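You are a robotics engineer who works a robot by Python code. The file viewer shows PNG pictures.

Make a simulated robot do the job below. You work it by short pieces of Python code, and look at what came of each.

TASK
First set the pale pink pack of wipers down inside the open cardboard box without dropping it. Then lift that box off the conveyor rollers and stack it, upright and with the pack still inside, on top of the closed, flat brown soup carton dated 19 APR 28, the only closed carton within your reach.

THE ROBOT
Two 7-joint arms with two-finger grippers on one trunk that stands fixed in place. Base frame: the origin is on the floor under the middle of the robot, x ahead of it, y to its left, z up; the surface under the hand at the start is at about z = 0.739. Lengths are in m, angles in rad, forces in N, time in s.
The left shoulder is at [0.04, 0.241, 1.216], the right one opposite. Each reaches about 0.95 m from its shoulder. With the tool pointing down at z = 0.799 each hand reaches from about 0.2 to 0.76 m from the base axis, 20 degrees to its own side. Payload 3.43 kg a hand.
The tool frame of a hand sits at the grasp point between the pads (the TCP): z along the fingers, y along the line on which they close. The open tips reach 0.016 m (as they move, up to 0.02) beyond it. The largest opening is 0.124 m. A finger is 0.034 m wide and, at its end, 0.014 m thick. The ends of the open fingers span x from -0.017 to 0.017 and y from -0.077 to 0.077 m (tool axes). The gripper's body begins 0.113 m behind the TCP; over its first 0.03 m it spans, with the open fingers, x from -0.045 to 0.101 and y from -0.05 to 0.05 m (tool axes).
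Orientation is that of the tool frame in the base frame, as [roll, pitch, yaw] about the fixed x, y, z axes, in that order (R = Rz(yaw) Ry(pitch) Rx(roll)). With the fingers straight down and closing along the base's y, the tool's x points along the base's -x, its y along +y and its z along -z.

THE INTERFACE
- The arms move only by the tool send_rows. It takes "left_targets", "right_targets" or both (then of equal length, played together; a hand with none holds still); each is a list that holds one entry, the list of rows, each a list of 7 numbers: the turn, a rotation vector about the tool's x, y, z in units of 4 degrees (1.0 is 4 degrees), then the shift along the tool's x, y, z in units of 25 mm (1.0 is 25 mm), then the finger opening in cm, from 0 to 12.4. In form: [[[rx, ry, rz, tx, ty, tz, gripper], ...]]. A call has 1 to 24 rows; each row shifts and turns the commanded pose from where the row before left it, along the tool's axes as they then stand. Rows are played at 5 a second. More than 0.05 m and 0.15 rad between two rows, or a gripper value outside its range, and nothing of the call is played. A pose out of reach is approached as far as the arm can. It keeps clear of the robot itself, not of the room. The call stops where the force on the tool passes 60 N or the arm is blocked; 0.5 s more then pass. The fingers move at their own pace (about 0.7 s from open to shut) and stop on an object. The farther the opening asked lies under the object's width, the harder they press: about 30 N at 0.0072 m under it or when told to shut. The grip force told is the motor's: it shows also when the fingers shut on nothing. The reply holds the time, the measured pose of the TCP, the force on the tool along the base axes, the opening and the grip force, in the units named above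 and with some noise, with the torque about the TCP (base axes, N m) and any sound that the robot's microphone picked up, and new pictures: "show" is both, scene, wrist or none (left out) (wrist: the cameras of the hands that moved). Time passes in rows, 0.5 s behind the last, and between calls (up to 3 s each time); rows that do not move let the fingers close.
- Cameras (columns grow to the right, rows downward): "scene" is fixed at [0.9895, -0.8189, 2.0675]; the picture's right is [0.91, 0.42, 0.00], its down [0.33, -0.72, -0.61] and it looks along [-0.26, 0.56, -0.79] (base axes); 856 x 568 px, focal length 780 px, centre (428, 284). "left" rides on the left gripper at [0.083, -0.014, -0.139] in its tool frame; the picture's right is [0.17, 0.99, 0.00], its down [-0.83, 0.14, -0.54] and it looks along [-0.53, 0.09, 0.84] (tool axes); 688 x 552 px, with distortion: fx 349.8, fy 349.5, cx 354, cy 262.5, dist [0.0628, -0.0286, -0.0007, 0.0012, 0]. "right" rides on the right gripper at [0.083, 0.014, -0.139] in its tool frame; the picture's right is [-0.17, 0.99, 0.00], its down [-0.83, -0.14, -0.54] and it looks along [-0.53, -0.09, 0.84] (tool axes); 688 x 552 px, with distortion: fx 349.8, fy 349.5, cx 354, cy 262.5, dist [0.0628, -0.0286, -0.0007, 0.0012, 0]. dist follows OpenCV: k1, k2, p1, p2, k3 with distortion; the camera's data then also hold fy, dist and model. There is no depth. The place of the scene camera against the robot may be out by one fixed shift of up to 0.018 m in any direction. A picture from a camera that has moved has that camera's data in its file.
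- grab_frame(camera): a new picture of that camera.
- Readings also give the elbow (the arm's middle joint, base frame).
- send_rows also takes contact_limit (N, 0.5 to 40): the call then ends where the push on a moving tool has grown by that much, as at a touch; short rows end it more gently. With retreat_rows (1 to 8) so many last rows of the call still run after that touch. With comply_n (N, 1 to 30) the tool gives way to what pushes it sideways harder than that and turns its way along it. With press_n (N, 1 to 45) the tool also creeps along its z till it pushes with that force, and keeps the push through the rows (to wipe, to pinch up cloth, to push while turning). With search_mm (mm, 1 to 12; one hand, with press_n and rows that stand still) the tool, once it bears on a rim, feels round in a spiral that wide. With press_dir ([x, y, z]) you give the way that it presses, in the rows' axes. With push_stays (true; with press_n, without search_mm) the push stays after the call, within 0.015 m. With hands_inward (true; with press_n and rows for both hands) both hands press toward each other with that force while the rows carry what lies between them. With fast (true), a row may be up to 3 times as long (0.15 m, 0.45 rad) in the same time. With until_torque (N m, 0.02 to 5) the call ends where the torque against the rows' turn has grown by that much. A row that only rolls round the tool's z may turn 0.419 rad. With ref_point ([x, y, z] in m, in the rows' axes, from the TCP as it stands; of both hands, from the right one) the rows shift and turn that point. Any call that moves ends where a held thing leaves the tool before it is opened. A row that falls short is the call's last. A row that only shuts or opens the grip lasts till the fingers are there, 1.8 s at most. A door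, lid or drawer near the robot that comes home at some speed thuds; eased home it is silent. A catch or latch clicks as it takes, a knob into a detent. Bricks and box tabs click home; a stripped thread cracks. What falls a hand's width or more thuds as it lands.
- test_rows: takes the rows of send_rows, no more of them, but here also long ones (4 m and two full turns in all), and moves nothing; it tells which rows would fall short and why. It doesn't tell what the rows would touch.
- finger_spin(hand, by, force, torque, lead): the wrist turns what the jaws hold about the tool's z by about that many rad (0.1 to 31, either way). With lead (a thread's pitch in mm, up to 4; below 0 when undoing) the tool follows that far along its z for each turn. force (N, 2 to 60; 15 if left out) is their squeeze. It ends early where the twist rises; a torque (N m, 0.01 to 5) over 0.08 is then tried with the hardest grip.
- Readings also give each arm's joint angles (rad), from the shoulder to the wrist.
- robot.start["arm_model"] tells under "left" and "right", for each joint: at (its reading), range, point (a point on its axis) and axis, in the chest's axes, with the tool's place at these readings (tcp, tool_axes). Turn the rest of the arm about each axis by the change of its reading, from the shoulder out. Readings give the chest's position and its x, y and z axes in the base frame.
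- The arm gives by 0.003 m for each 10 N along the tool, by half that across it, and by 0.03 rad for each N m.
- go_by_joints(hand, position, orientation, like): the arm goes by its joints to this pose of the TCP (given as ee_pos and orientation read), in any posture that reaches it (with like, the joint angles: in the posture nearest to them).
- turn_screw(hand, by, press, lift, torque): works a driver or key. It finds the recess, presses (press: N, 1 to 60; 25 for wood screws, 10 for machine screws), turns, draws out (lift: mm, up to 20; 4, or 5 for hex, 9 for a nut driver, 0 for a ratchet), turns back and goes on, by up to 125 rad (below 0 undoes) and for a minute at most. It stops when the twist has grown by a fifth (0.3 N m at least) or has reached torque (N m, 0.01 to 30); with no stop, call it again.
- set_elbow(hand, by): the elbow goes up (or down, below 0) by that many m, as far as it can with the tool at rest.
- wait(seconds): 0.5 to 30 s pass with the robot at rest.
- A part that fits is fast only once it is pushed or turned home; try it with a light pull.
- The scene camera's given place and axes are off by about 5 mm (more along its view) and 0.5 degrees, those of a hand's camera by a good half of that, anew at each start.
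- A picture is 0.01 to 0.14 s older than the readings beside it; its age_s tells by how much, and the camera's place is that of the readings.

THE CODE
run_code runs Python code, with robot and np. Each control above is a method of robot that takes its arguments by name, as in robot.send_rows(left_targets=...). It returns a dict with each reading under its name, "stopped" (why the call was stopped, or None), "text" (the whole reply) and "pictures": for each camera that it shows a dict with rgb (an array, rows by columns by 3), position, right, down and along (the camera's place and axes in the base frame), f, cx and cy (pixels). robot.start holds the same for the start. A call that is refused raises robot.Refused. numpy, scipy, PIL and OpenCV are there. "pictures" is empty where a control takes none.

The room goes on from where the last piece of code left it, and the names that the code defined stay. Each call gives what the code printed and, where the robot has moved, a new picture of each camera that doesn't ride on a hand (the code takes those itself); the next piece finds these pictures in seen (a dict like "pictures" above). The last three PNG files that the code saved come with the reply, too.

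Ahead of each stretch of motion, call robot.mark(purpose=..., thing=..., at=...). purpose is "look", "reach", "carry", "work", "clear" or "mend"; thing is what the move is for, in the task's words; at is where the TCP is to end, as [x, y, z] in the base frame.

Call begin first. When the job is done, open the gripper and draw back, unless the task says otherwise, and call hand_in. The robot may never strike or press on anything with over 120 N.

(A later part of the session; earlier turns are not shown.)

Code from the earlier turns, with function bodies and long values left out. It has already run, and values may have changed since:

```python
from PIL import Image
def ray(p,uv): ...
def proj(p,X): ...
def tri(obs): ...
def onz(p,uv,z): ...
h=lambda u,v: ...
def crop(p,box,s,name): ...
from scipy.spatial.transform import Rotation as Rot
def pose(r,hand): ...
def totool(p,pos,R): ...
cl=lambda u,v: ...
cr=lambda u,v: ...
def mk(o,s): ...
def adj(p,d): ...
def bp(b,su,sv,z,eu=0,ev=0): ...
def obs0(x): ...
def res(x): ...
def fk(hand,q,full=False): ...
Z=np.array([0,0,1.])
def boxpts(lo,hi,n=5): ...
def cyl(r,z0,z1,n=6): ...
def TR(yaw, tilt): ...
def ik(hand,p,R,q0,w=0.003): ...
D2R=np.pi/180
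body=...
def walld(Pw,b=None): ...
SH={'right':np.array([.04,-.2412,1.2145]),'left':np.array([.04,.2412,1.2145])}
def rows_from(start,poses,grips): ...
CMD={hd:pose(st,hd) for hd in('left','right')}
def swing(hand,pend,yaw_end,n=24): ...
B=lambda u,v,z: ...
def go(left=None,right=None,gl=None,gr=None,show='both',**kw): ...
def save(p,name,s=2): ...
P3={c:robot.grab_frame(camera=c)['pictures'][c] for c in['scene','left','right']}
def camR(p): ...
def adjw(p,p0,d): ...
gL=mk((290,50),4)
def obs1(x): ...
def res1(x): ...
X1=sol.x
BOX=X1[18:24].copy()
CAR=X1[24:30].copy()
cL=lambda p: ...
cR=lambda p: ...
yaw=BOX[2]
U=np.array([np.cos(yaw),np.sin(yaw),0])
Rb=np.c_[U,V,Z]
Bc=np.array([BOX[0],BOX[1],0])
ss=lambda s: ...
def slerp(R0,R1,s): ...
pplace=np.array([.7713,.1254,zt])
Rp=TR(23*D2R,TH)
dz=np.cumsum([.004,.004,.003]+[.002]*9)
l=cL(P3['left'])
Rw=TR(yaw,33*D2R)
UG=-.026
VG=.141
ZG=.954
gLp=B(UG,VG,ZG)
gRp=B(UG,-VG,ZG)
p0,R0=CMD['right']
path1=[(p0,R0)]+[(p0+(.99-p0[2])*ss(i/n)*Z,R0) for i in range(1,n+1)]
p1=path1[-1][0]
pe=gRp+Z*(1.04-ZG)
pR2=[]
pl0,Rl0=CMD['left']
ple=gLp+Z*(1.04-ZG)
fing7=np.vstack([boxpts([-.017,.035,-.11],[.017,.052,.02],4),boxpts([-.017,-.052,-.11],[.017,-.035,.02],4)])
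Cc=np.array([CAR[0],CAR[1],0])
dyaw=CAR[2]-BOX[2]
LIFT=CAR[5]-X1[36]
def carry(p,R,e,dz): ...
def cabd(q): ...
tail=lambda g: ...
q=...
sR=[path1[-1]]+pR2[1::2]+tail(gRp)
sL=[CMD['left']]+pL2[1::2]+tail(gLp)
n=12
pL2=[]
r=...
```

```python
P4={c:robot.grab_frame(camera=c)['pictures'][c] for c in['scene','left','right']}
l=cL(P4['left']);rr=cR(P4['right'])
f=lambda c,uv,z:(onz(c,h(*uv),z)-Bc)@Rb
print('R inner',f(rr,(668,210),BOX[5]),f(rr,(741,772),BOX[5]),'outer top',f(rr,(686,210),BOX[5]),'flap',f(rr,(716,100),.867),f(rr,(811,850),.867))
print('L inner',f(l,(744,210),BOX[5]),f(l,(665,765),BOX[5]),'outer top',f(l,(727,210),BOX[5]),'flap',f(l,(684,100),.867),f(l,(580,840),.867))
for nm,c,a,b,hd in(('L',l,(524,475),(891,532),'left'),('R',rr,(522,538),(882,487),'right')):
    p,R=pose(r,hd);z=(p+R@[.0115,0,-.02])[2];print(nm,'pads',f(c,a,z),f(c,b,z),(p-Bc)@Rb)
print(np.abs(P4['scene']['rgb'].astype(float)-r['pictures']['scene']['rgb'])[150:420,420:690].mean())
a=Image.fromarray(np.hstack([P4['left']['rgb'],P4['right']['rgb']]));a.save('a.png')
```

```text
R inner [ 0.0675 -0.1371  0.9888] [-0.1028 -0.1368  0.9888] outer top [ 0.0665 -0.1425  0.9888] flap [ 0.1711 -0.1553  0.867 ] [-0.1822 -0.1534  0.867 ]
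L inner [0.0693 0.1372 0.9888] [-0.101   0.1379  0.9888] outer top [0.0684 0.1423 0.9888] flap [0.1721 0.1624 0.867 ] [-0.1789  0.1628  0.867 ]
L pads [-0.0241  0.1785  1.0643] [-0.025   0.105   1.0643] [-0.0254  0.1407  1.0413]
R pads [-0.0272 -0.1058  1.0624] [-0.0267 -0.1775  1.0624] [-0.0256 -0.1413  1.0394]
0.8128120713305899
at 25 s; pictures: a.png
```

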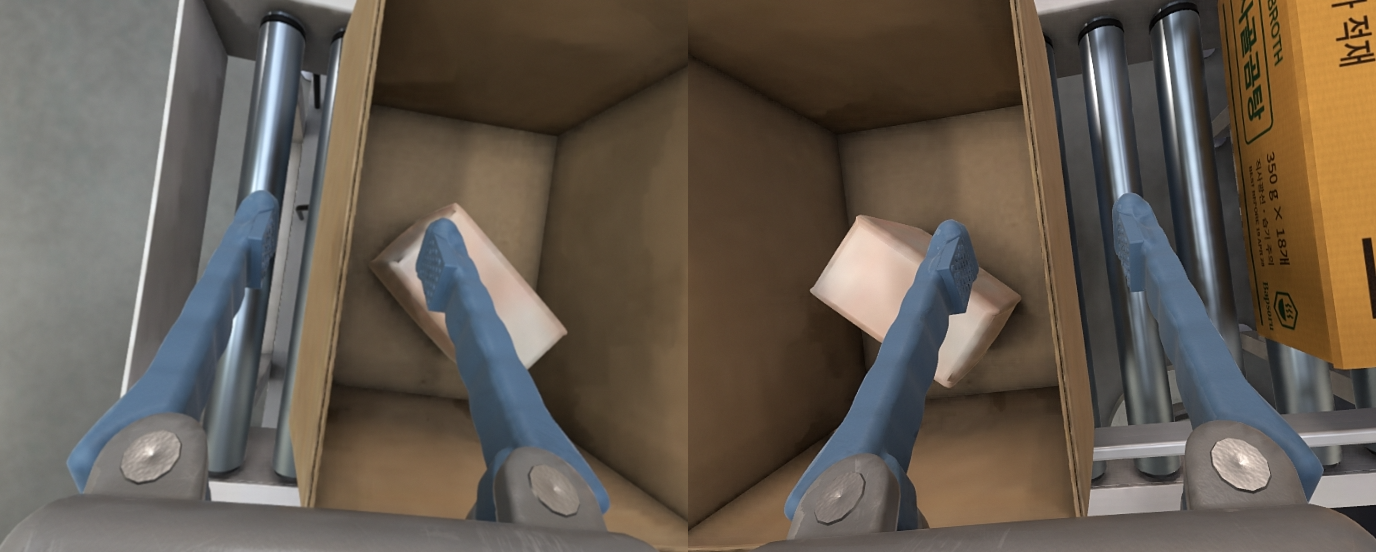

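```python
gLp=B(UG,.1422,ZG);gRp=B(UG,-.1412,ZG);n=6
line=lambda hd,pe,n:[(CMD[hd][0]+(pe-CMD[hd][0])*ss(i/n),CMD[hd][1]) for i in range(1,n+1)]
a=line('left',gLp,n);b=line('right',gRp,n);g=[6.5,6,5.5,5,4.5,4.5,0]
r=go(left=a+a[-1:],right=b+b[-1:],gl=g,gr=g)
P5=r['pictures'];save(P5['right'],'r.png');save(P5['left'],'l.png')
```

```text
time: 27.1
left_ee_pos: [0.8427, 0.2365, 0.9536]
left_orientation: [-3.138, -0.577, -0.473]
left_contact_force: [0.5, -1.4, 1.1]
left_torque: [0.03, -0.08, -0.08]
left_finger_gap: 0.0148
left_grasp_force: 30.1
left_joint angles: [1.436, 0.349, -1.382, 0.576, -1.911, 1.157, -0.62]
left_elbow: [0.3914, 0.3392, 1.174]
right_ee_pos: [0.7145, -0.0192, 0.9522]
right_orientation: [-3.14, -0.579, -0.467]
right_contact_force: [-0.2, -0.1, 0.1]
right_torque: [0.0, -0.01, 0.08]
right_finger_gap: 0.0122
right_grasp_force: 30.0
right_joint angles: [1.616, 0.045, -1.836, 1.126, -2.494, 1.627, 1.166]
right_elbow: [0.4062, -0.229, 1.2237]
left joints allow a turn about the tool's z of: [2.269, -3.665]
right joints allow a turn about the tool's z of: [1.92, -4.363]
chest position: [0.0001, 0.0001, 1.2145]
chest axes: [[1.0, 0.0, 0.0], [0.0, 1.0, 0.0], [0.0, 0.0, 1.0]]
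left err [-0.0001  0.0008 -0.0004] [ 0.0022 -0.0023 -0.004 ]
right err [-0.0007 -0.0019 -0.0018] [-0.0002 -0.0033  0.0009]
at 27 s; pictures: scene, r.png, l.png
```

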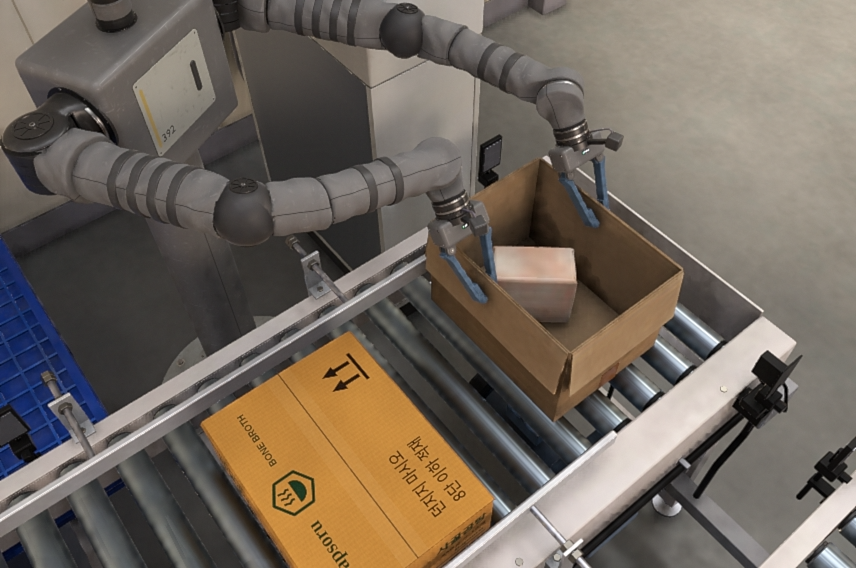

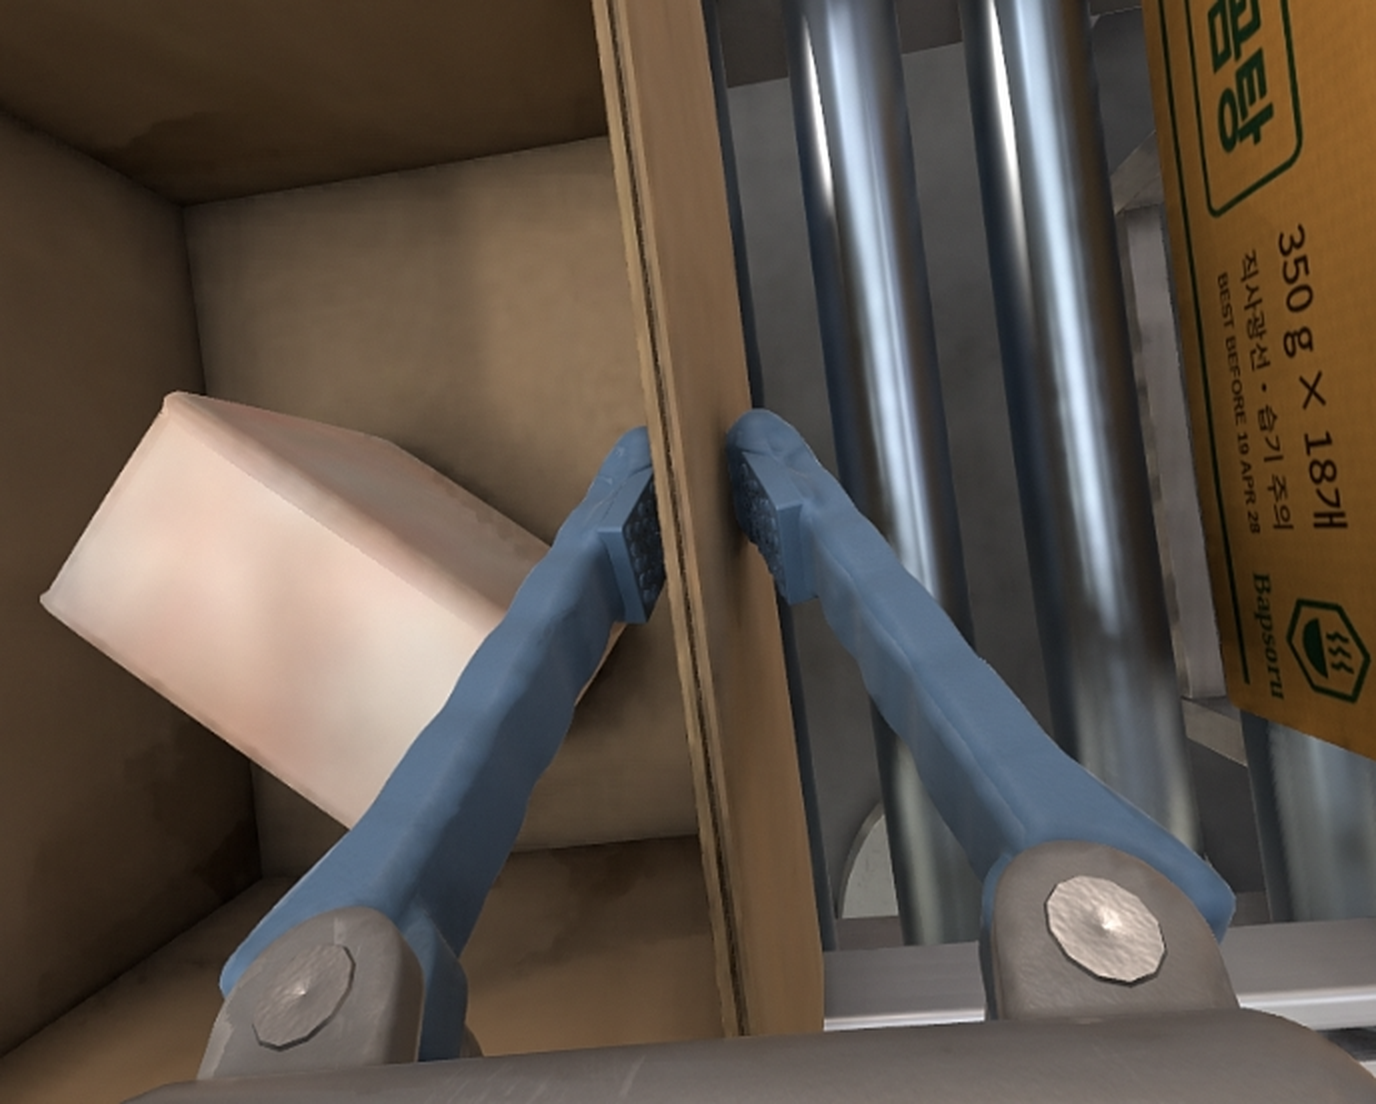

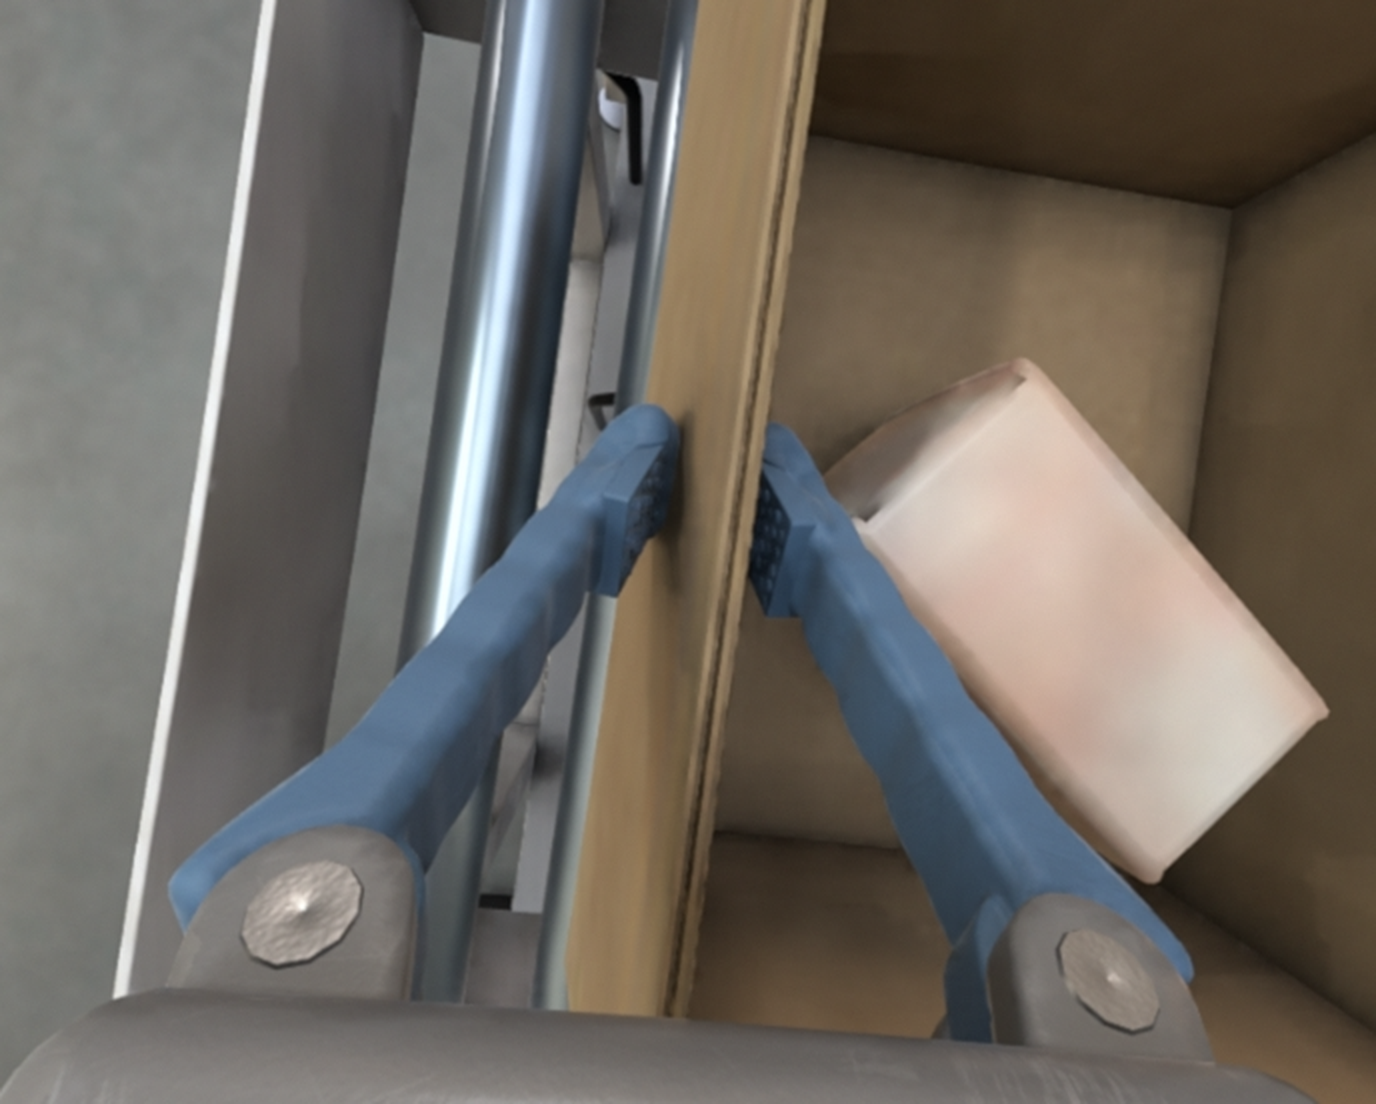

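```python
n=24;a=[];b=[]
for i in range(1,n+1):
    s=i/n;e=ss((s-.14)/.86);dz=.172*ss(s/.48)-.018*ss((s-.8)/.2)
    a.append(carry(gLp,Rw,e,dz));b.append(carry(gRp,Rw,e,dz))
q=np.array(r['left_joint angles']);cd=[];ds=[]
for p,R in a:
    q,e=ik('left',p,R,q);cd.append(cabd(q));ds.append(np.linalg.norm(p-.245*R[:,2]-SH['left']))
print(np.round(cd,3),np.round(ds,3))
t=robot.test_rows(left_targets=[rows_from(CMD['left'],a,0.)],right_targets=[rows_from(CMD['right'],b,0.)])['text'];print(t)
if min(cd)>.08 and max(ds)<.696 and t.startswith('every'):
    robot.mark(purpose='carry',thing='open cardboard box',at=[float(x) for x in carry(gRp,Rw,1,LIFT)[0]])
    r=go(left=a,right=b,gl=0.,gr=0.)
    P6=r['pictures'];save(P6['right'],'r.png');save(P6['left'],'l.png');save(P6['scene'],'s.png')
```

```text
[0.093 0.092 0.091 0.09  0.087 0.086 0.085 0.086 0.089 0.095 0.102 0.111
 0.121 0.134 0.148 0.163 0.177 0.191 0.204 0.215 0.224 0.23  0.234 0.235] [0.688 0.687 0.686 0.685 0.682 0.677 0.672 0.665 0.659 0.652 0.646 0.64
 0.636 0.633 0.633 0.635 0.639 0.645 0.651 0.657 0.662 0.666 0.669 0.67 ]
every row is in reach
time: 32.4
left_ee_pos: [0.6611, -0.2478, 1.1075]
left_orientation: [-3.142, -0.572, -0.48]
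left_contact_force: [3.2, 5.7, -2.4]
left_torque: [0.21, 0.03, -0.27]
left_finger_gap: 0.0148
left_grasp_force: 30.1
left_joint angles: [1.745, -0.314, -1.532, 0.801, -2.211, 1.447, 0.276]
left_elbow: [0.3754, 0.096, 1.2744]
right_ee_pos: [0.5328, -0.5029, 1.1101]
right_orientation: [3.133, -0.579, -0.468]
right_contact_force: [-2.5, -6.1, -2.3]
right_torque: [-0.23, 0.03, 0.19]
right_finger_gap: 0.0122
right_grasp_force: 30.1
right_joint angles: [2.114, 1.398, -1.888, 1.991, -2.442, 1.744, 0.518]
right_elbow: [0.1237, -0.5961, 1.2563]
left joints allow a turn about the tool's z of: [3.316, -2.967]
right joints allow a turn about the tool's z of: [2.443, -3.665]
chest position: [0.0003, 0.0, 1.2145]
chest axes: [[1.0, 0.0, -0.0002], [0.0, 1.0, 0.0001], [0.0002, -0.0001, 1.0]]
left err [-0.0022  0.0009 -0.0005] [ 0.0015  0.0037 -0.0045]
right err [-0.0007 -0.0022  0.0021] [-0.0078  0.0006  0.0031]
at 32 s; pictures: scene, r.png, l.png, s.png
```

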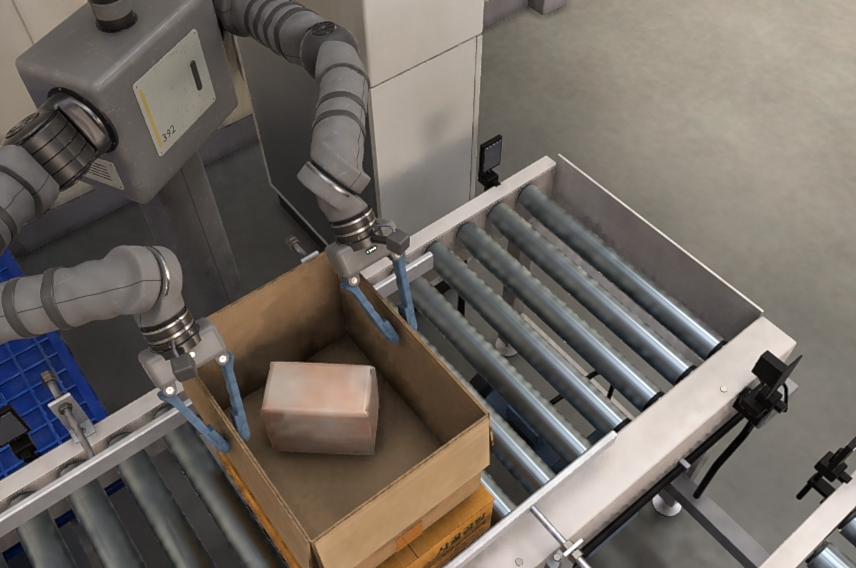

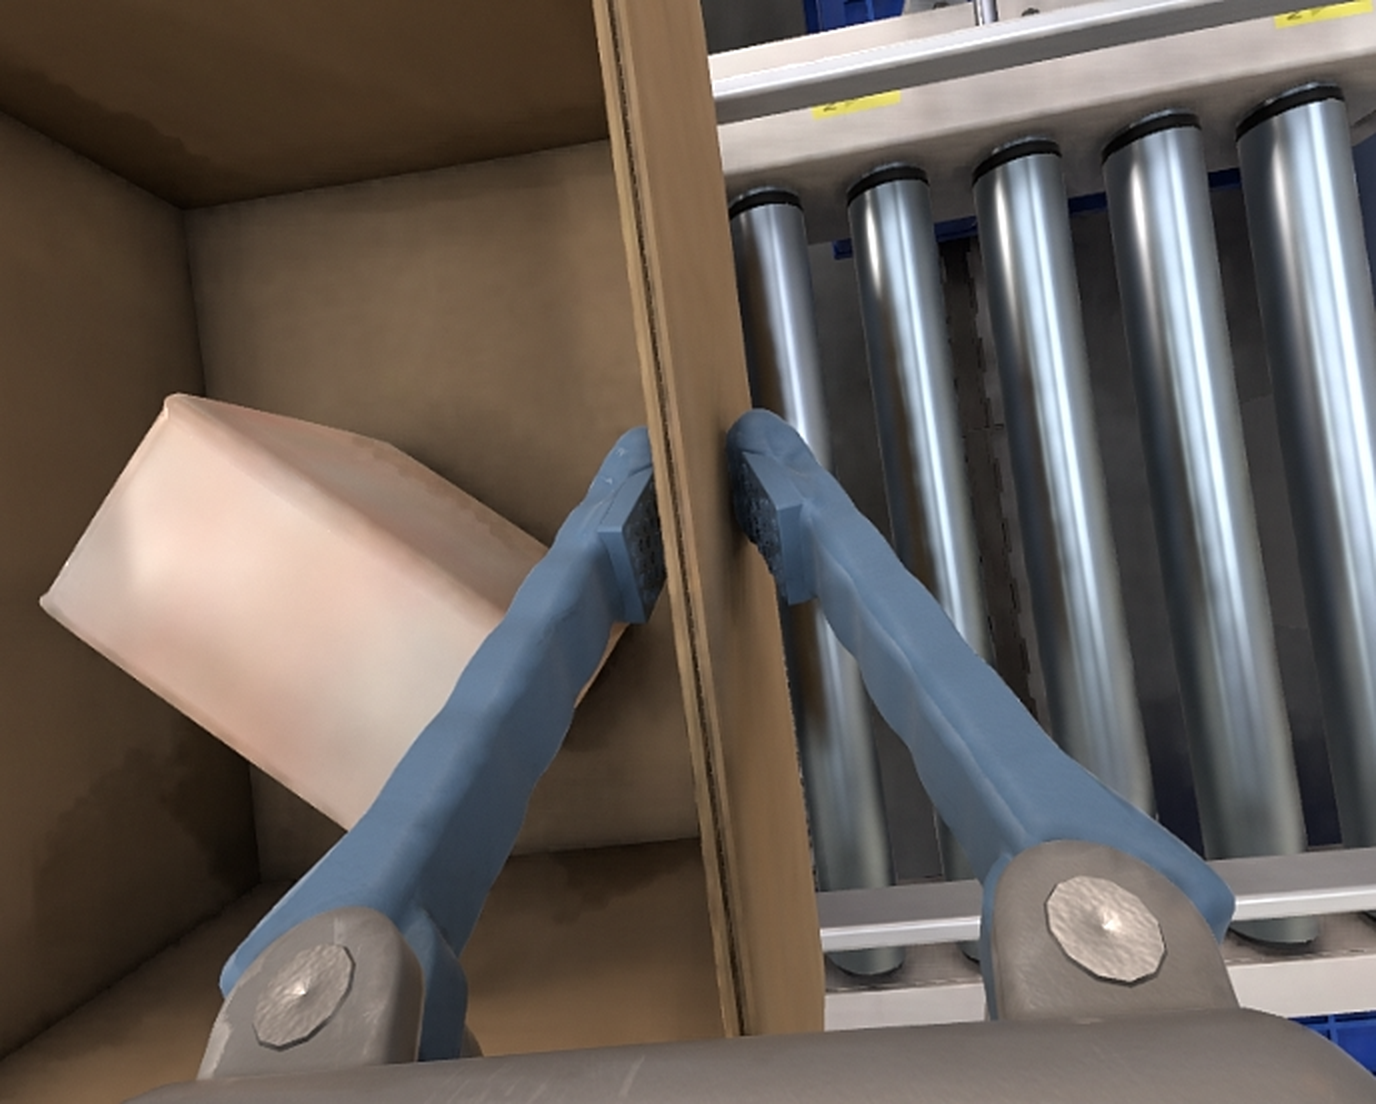

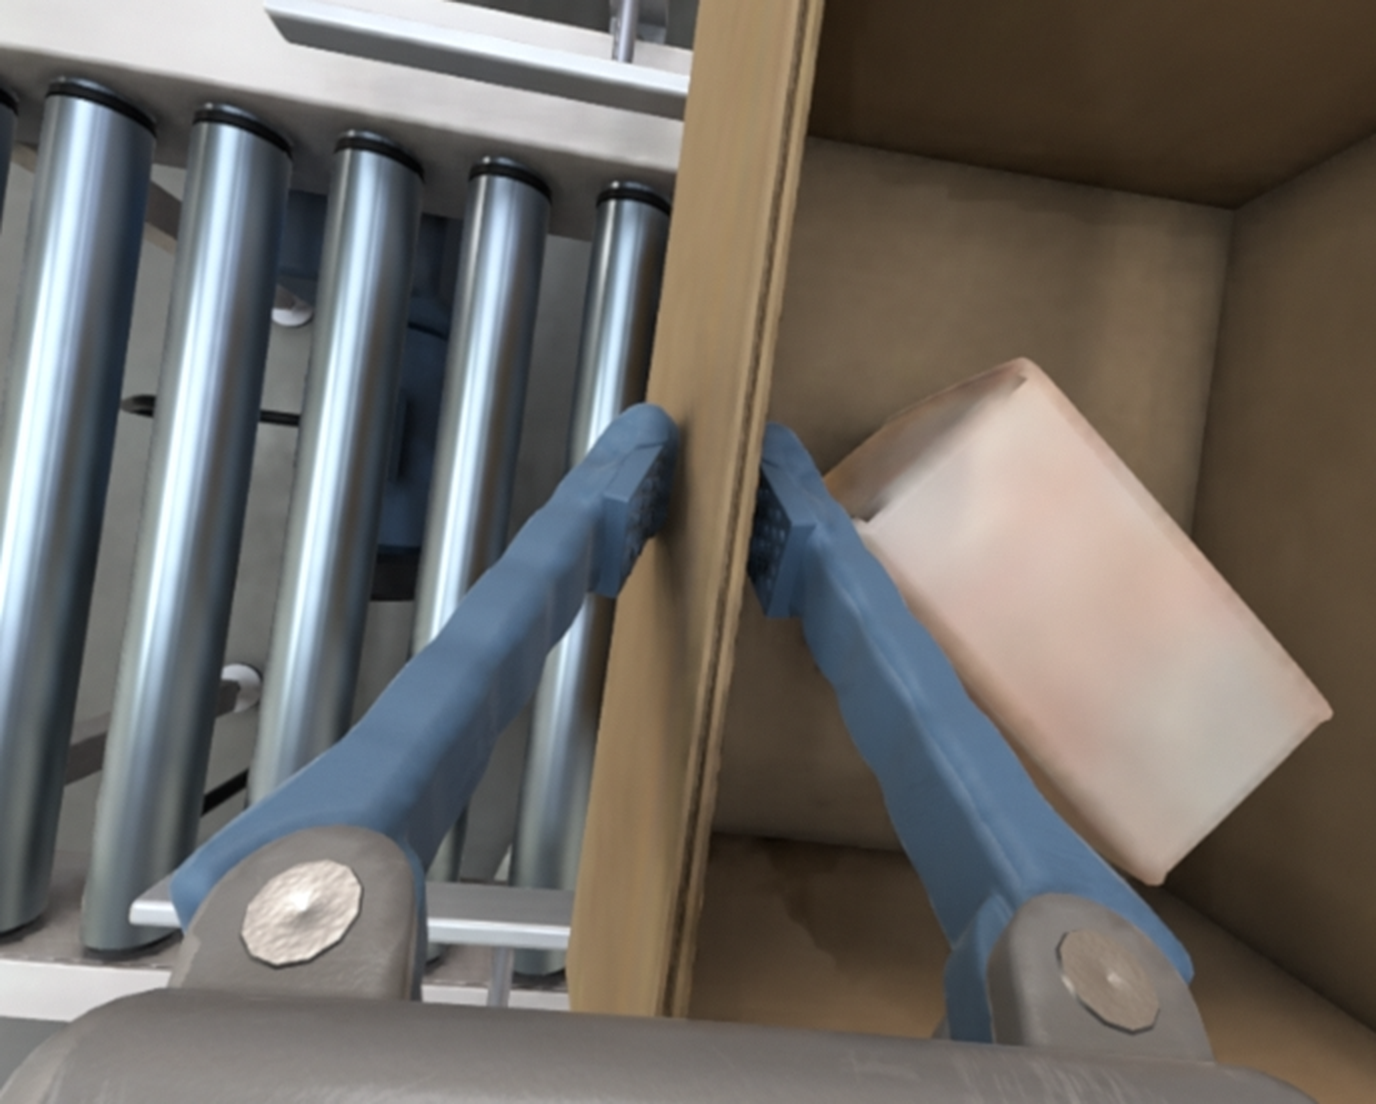

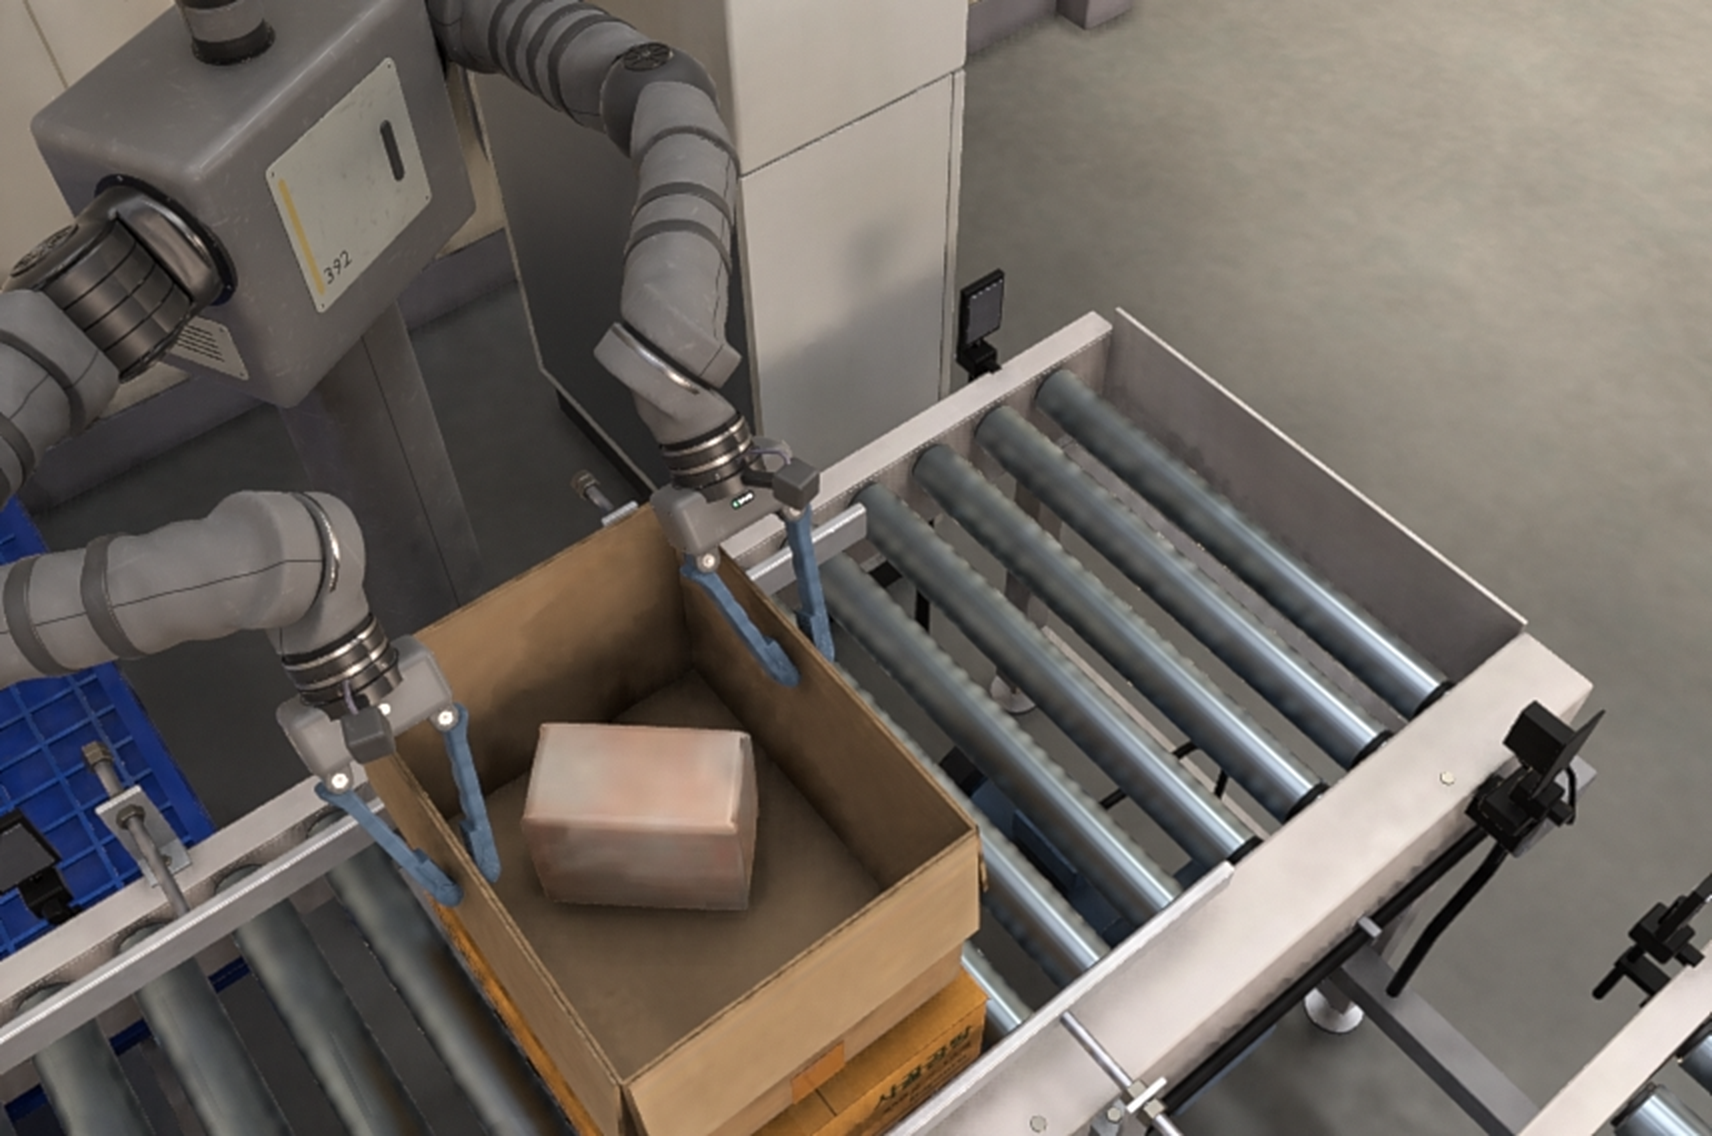

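```python
dz=np.cumsum([.004,.005,.005,.004,.003]+[.002]*10)
a=[(CMD['left'][0]-d*Z,CMD['left'][1]) for d in dz];b=[(CMD['right'][0]-d*Z,CMD['right'][1]) for d in dz]
r=go(left=a,right=b,gl=0.,gr=0.,contact_limit=4.0)
P7=r['pictures'];crop(P7['scene'],(140,220,560,568),3,'s.png');save(P7['right'],'r.png');save(P7['left'],'l.png')
```

```text
time: 34.7
left_ee_pos: [0.6623, -0.2487, 1.0853]
left_orientation: [-3.138, -0.578, -0.482]
left_contact_force: [1.0, 2.3, -2.7]
left_torque: [0.2, -0.17, -0.19]
left_finger_gap: 0.0148
left_grasp_force: 29.6
left_joint angles: [1.71, -0.307, -1.55, 0.826, -2.231, 1.412, 0.311]
left_elbow: [0.376, 0.0992, 1.2612]
right_ee_pos: [0.5324, -0.5019, 1.0855]
right_orientation: [3.139, -0.582, -0.472]
right_contact_force: [-0.7, -2.1, -1.6]
right_torque: [-0.06, -0.03, 0.05]
right_finger_gap: 0.0122
right_grasp_force: 29.9
right_joint angles: [2.059, 1.415, -1.892, 2.009, -2.454, 1.682, 0.565]
right_elbow: [0.1218, -0.5976, 1.2474]
left joints allow a turn about the tool's z of: [3.316, -2.793]
right joints allow a turn about the tool's z of: [2.443, -3.665]
chest position: [0.0003, 0.0, 1.2145]
chest axes: [[1.0, 0.0001, -0.0002], [-0.0001, 1.0, 0.0001], [0.0002, -0.0001, 1.0]]
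stopped in row 9 (left hand): the force on the tool changed by as much as was asked; the commanded pose now lies on the row's line, as far along as the tool got
left err [-0.001   0.      0.0183] [ 0.0017 -0.0032 -0.0043]
right err [-0.0011 -0.0012  0.0185] [-0.0047 -0.0044  0.0023]
at 35 s; pictures: scene, s.png, r.png, l.png
```

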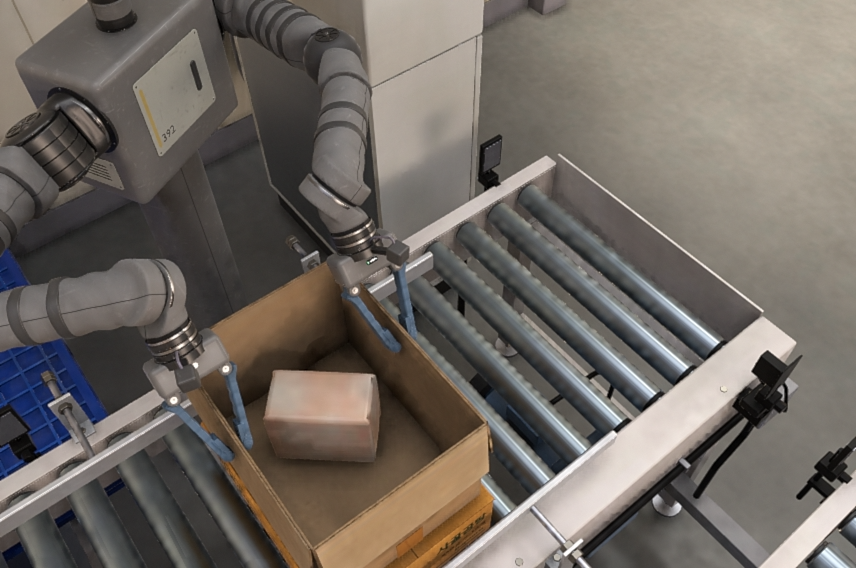

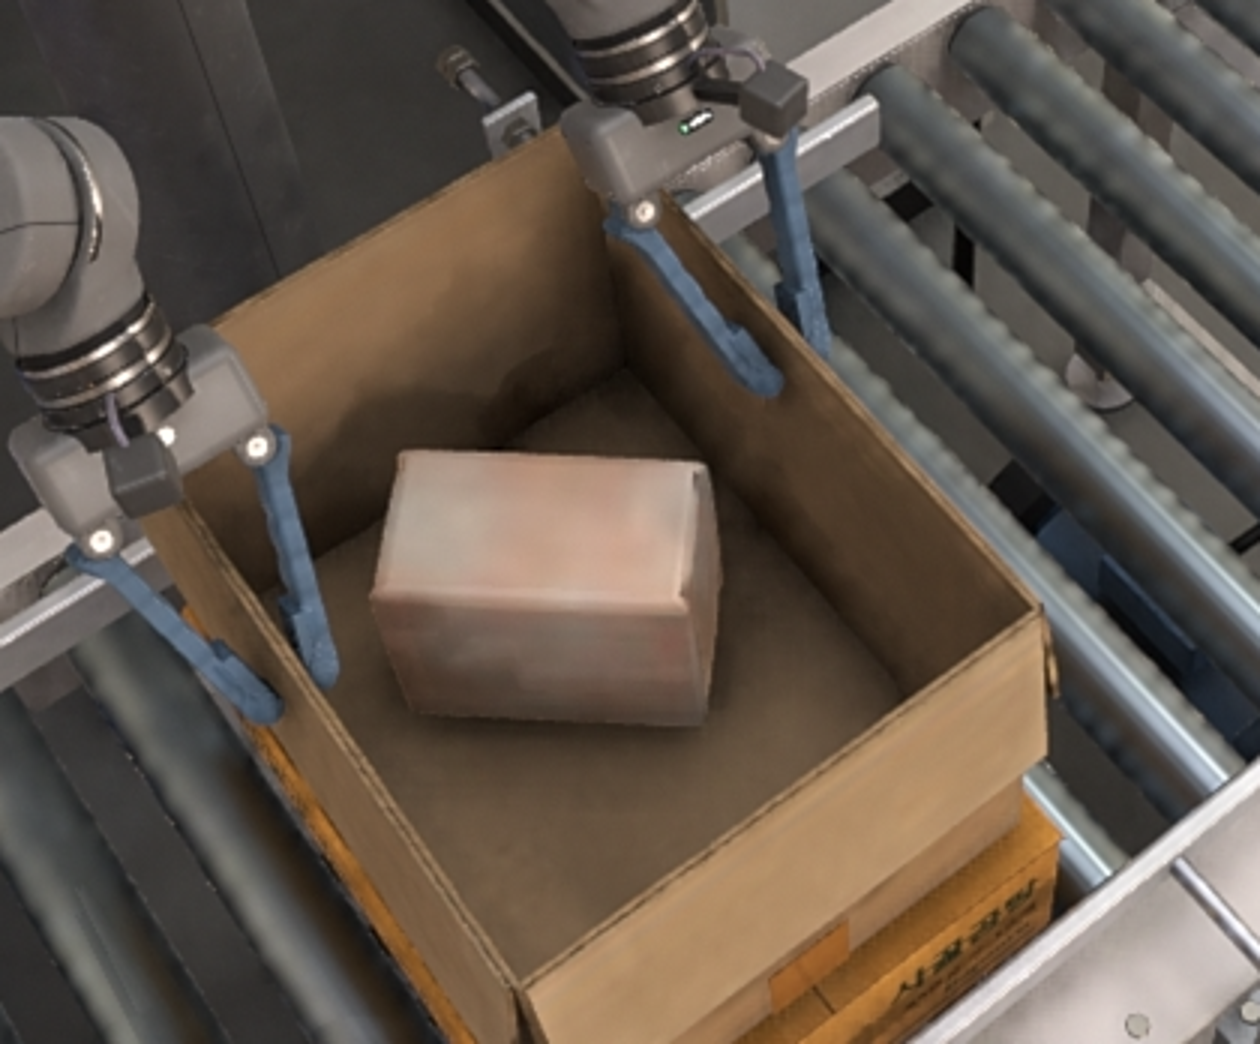

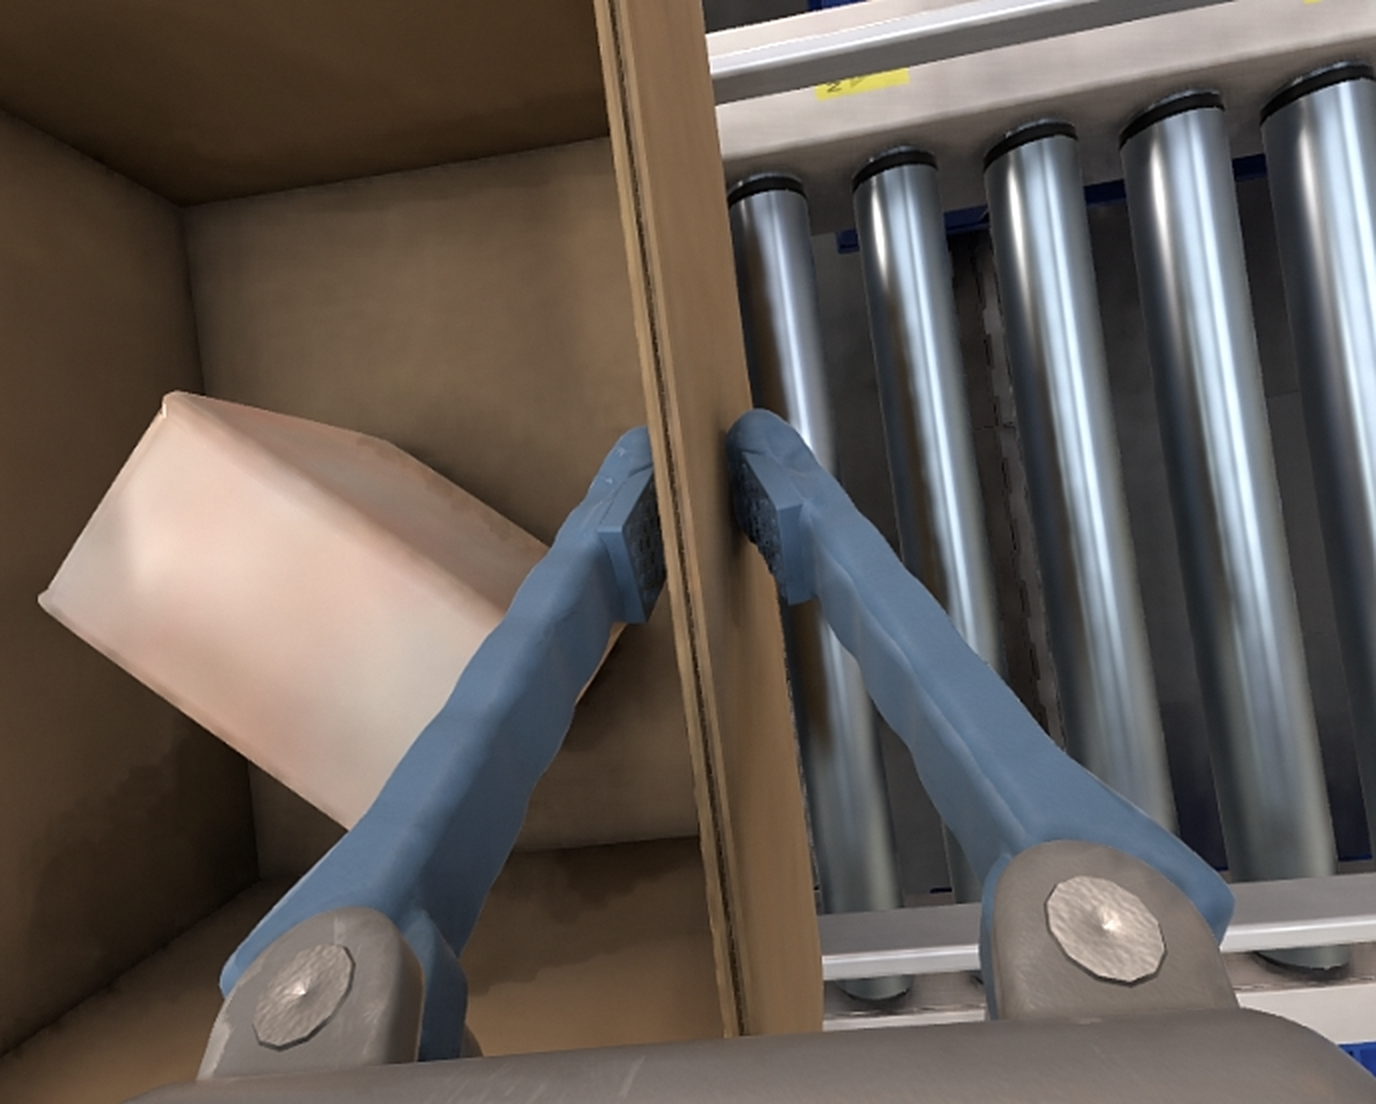

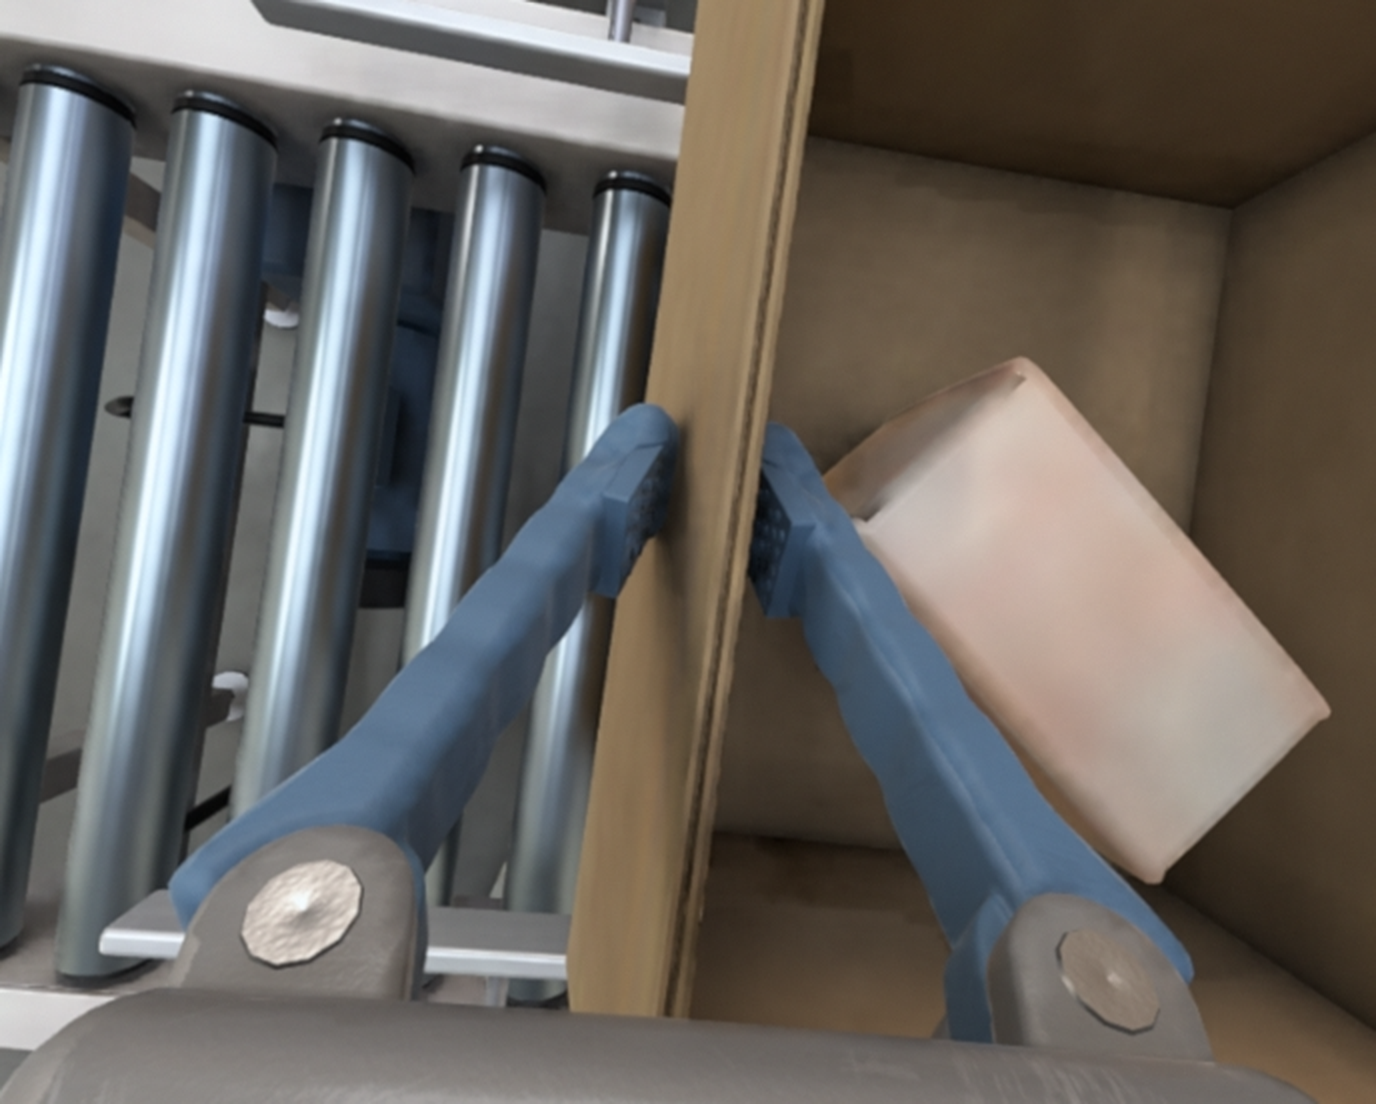

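```python
CMD['left']=(np.r_[a[-1][0][:2],1.0853],a[-1][1]);CMD['right']=(np.r_[b[-1][0][:2],1.0853],b[-1][1])
dz=[.0015,.0025]
a=[(CMD['left'][0]-d*Z,CMD['left'][1]) for d in dz];b=[(CMD['right'][0]-d*Z,CMD['right'][1]) for d in dz]
r=go(left=a,right=b,gl=0.,gr=0.,show='none')
n=8
def ret(hd):
    p,R=CMD[hd];return [(p,R)]+[(p+.125*ss(i/n)*Z-.075*ss(i/n)*U,R) for i in range(1,n+1)]
ra,rb=ret('left'),ret('right')
print(robot.test_rows(left_targets=[rows_from(CMD['left'],ra,7.)],right_targets=[rows_from(CMD['right'],rb,7.)])['text'])
print(ik('right',*rb[-1],np.array(r['right_joint angles'])),ik('left',*ra[-1],np.array(r['left_joint angles'])))
```

```text
time: 35.4
left_ee_pos: [0.6624, -0.2488, 1.0853]
left_orientation: [-3.138, -0.578, -0.482]
left_contact_force: [1.2, 1.0, 1.2]
left_torque: [0.28, -0.04, -0.26]
left_finger_gap: 0.0148
left_grasp_force: 29.9
left_joint angles: [1.71, -0.309, -1.55, 0.822, -2.229, 1.412, 0.307]
left_elbow: [0.3731, 0.0999, 1.2648]
right_ee_pos: [0.5323, -0.5018, 1.0851]
right_orientation: [3.138, -0.582, -0.471]
right_contact_force: [1.5, -2.6, 3.2]
right_torque: [-0.07, 0.1, 0.05]
right_finger_gap: 0.0122
right_grasp_force: 29.3
right_joint angles: [2.058, 1.415, -1.892, 2.009, -2.456, 1.679, 0.567]
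right_elbow: [0.1218, -0.5976, 1.2474]
left joints allow a turn about the tool's z of: [3.316, -2.793]
right joints allow a turn about the tool's z of: [2.443, -3.665]
chest position: [0.0, 0.0, 1.2145]
chest axes: [[1.0, -0.0001, 0.0001], [0.0001, 1.0, 0.0001], [-0.0001, -0.0001, 1.0]]
left err [-0.0009 -0.0001  0.0025] [ 0.0017 -0.0032 -0.0043]
right err [-0.0012 -0.0011  0.0023] [-0.0054 -0.004   0.0028]
every row is in reach
(array([ 2.3497,  1.3984, -1.7968,  2.105 , -2.4617,  2.1513,  0.3465]), np.float64(3.307153027881198e-05)) (array([ 1.9384, -0.149 , -1.4827,  1.1413, -2.1732,  1.6323,  0.3771]), np.float64(2.7503059285354618e-05))
at 35 s; pictures: scene
```

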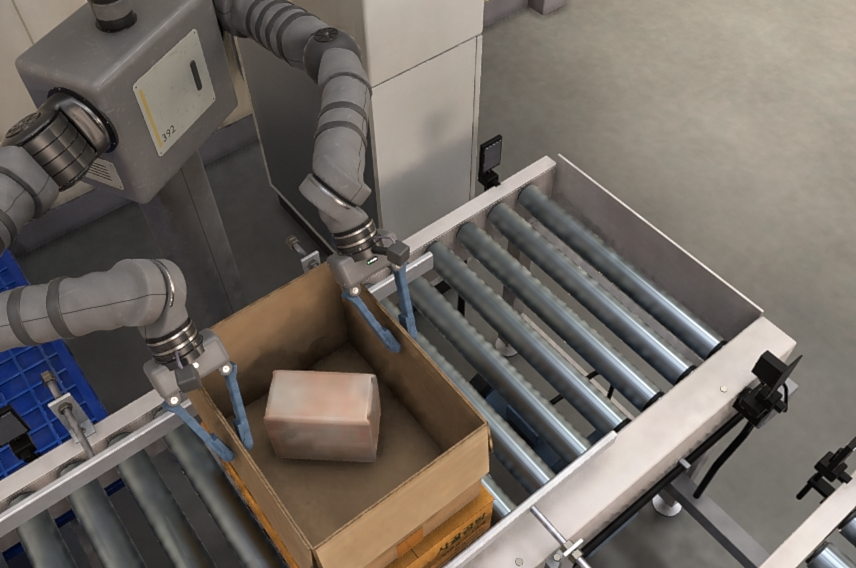

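```python
def ret(hd):
    p,R=CMD[hd];return [(p,R)]+[(p+.16*ss(i/n)*Z-.085*ss(i/n)*U,R) for i in range(1,n+1)]
ra,rb=ret('left'),ret('right')
t=robot.test_rows(left_targets=[rows_from(CMD['left'],ra,8.)],right_targets=[rows_from(CMD['right'],rb,8.)])['text'];print(t)
if t.startswith('every'):
    robot.mark(purpose='clear',thing='open cardboard box',at=[float(x) for x in rb[-1][0]])
    r=go(left=ra,right=rb,gl=8.,gr=8.)
    P8=r['pictures'];save(P8['right'],'r.png');save(P8['left'],'l.png');crop(P8['scene'],(140,220,560,568),3,'s.png')
```

```text
every row is in reach
time: 39.4
left_ee_pos: [0.5877, -0.2122, 1.2458]
left_orientation: [3.138, -0.574, -0.475]
left_contact_force: [-0.5, -0.7, -0.6]
left_torque: [0.0, 0.01, -0.04]
left_finger_gap: 0.0797
left_grasp_force: 0.0
left_joint angles: [2.009, -0.15, -1.471, 1.11, -2.121, 1.672, 0.337]
left_elbow: [0.3603, 0.1558, 1.3706]
right_ee_pos: [0.4584, -0.4611, 1.2443]
right_orientation: [-3.137, -0.578, -0.48]
right_contact_force: [0.1, -0.6, -0.5]
right_torque: [0.01, 0.0, 0.02]
right_finger_gap: 0.08
right_grasp_force: 0.0
right_joint angles: [2.353, 1.36, -1.707, 2.07, -2.489, 2.276, 0.265]
right_elbow: [0.1242, -0.5923, 1.2893]
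left joints allow a turn about the tool's z of: [3.316, -2.967]
right joints allow a turn about the tool's z of: [2.793, -3.316]
chest position: [0.0001, 0.0001, 1.2145]
chest axes: [[1.0, 0.0, 0.0], [0.0, 1.0, 0.0], [0.0, 0.0, 1.0]]
left err [ 0.0003 -0.0017  0.003 ] [-0.0018  0.0031 -0.0012]
right err [0.0008 0.0013 0.0015] [ 0.0025 -0.0036 -0.0018]
at 39 s; pictures: scene, r.png, l.png, s.png
```

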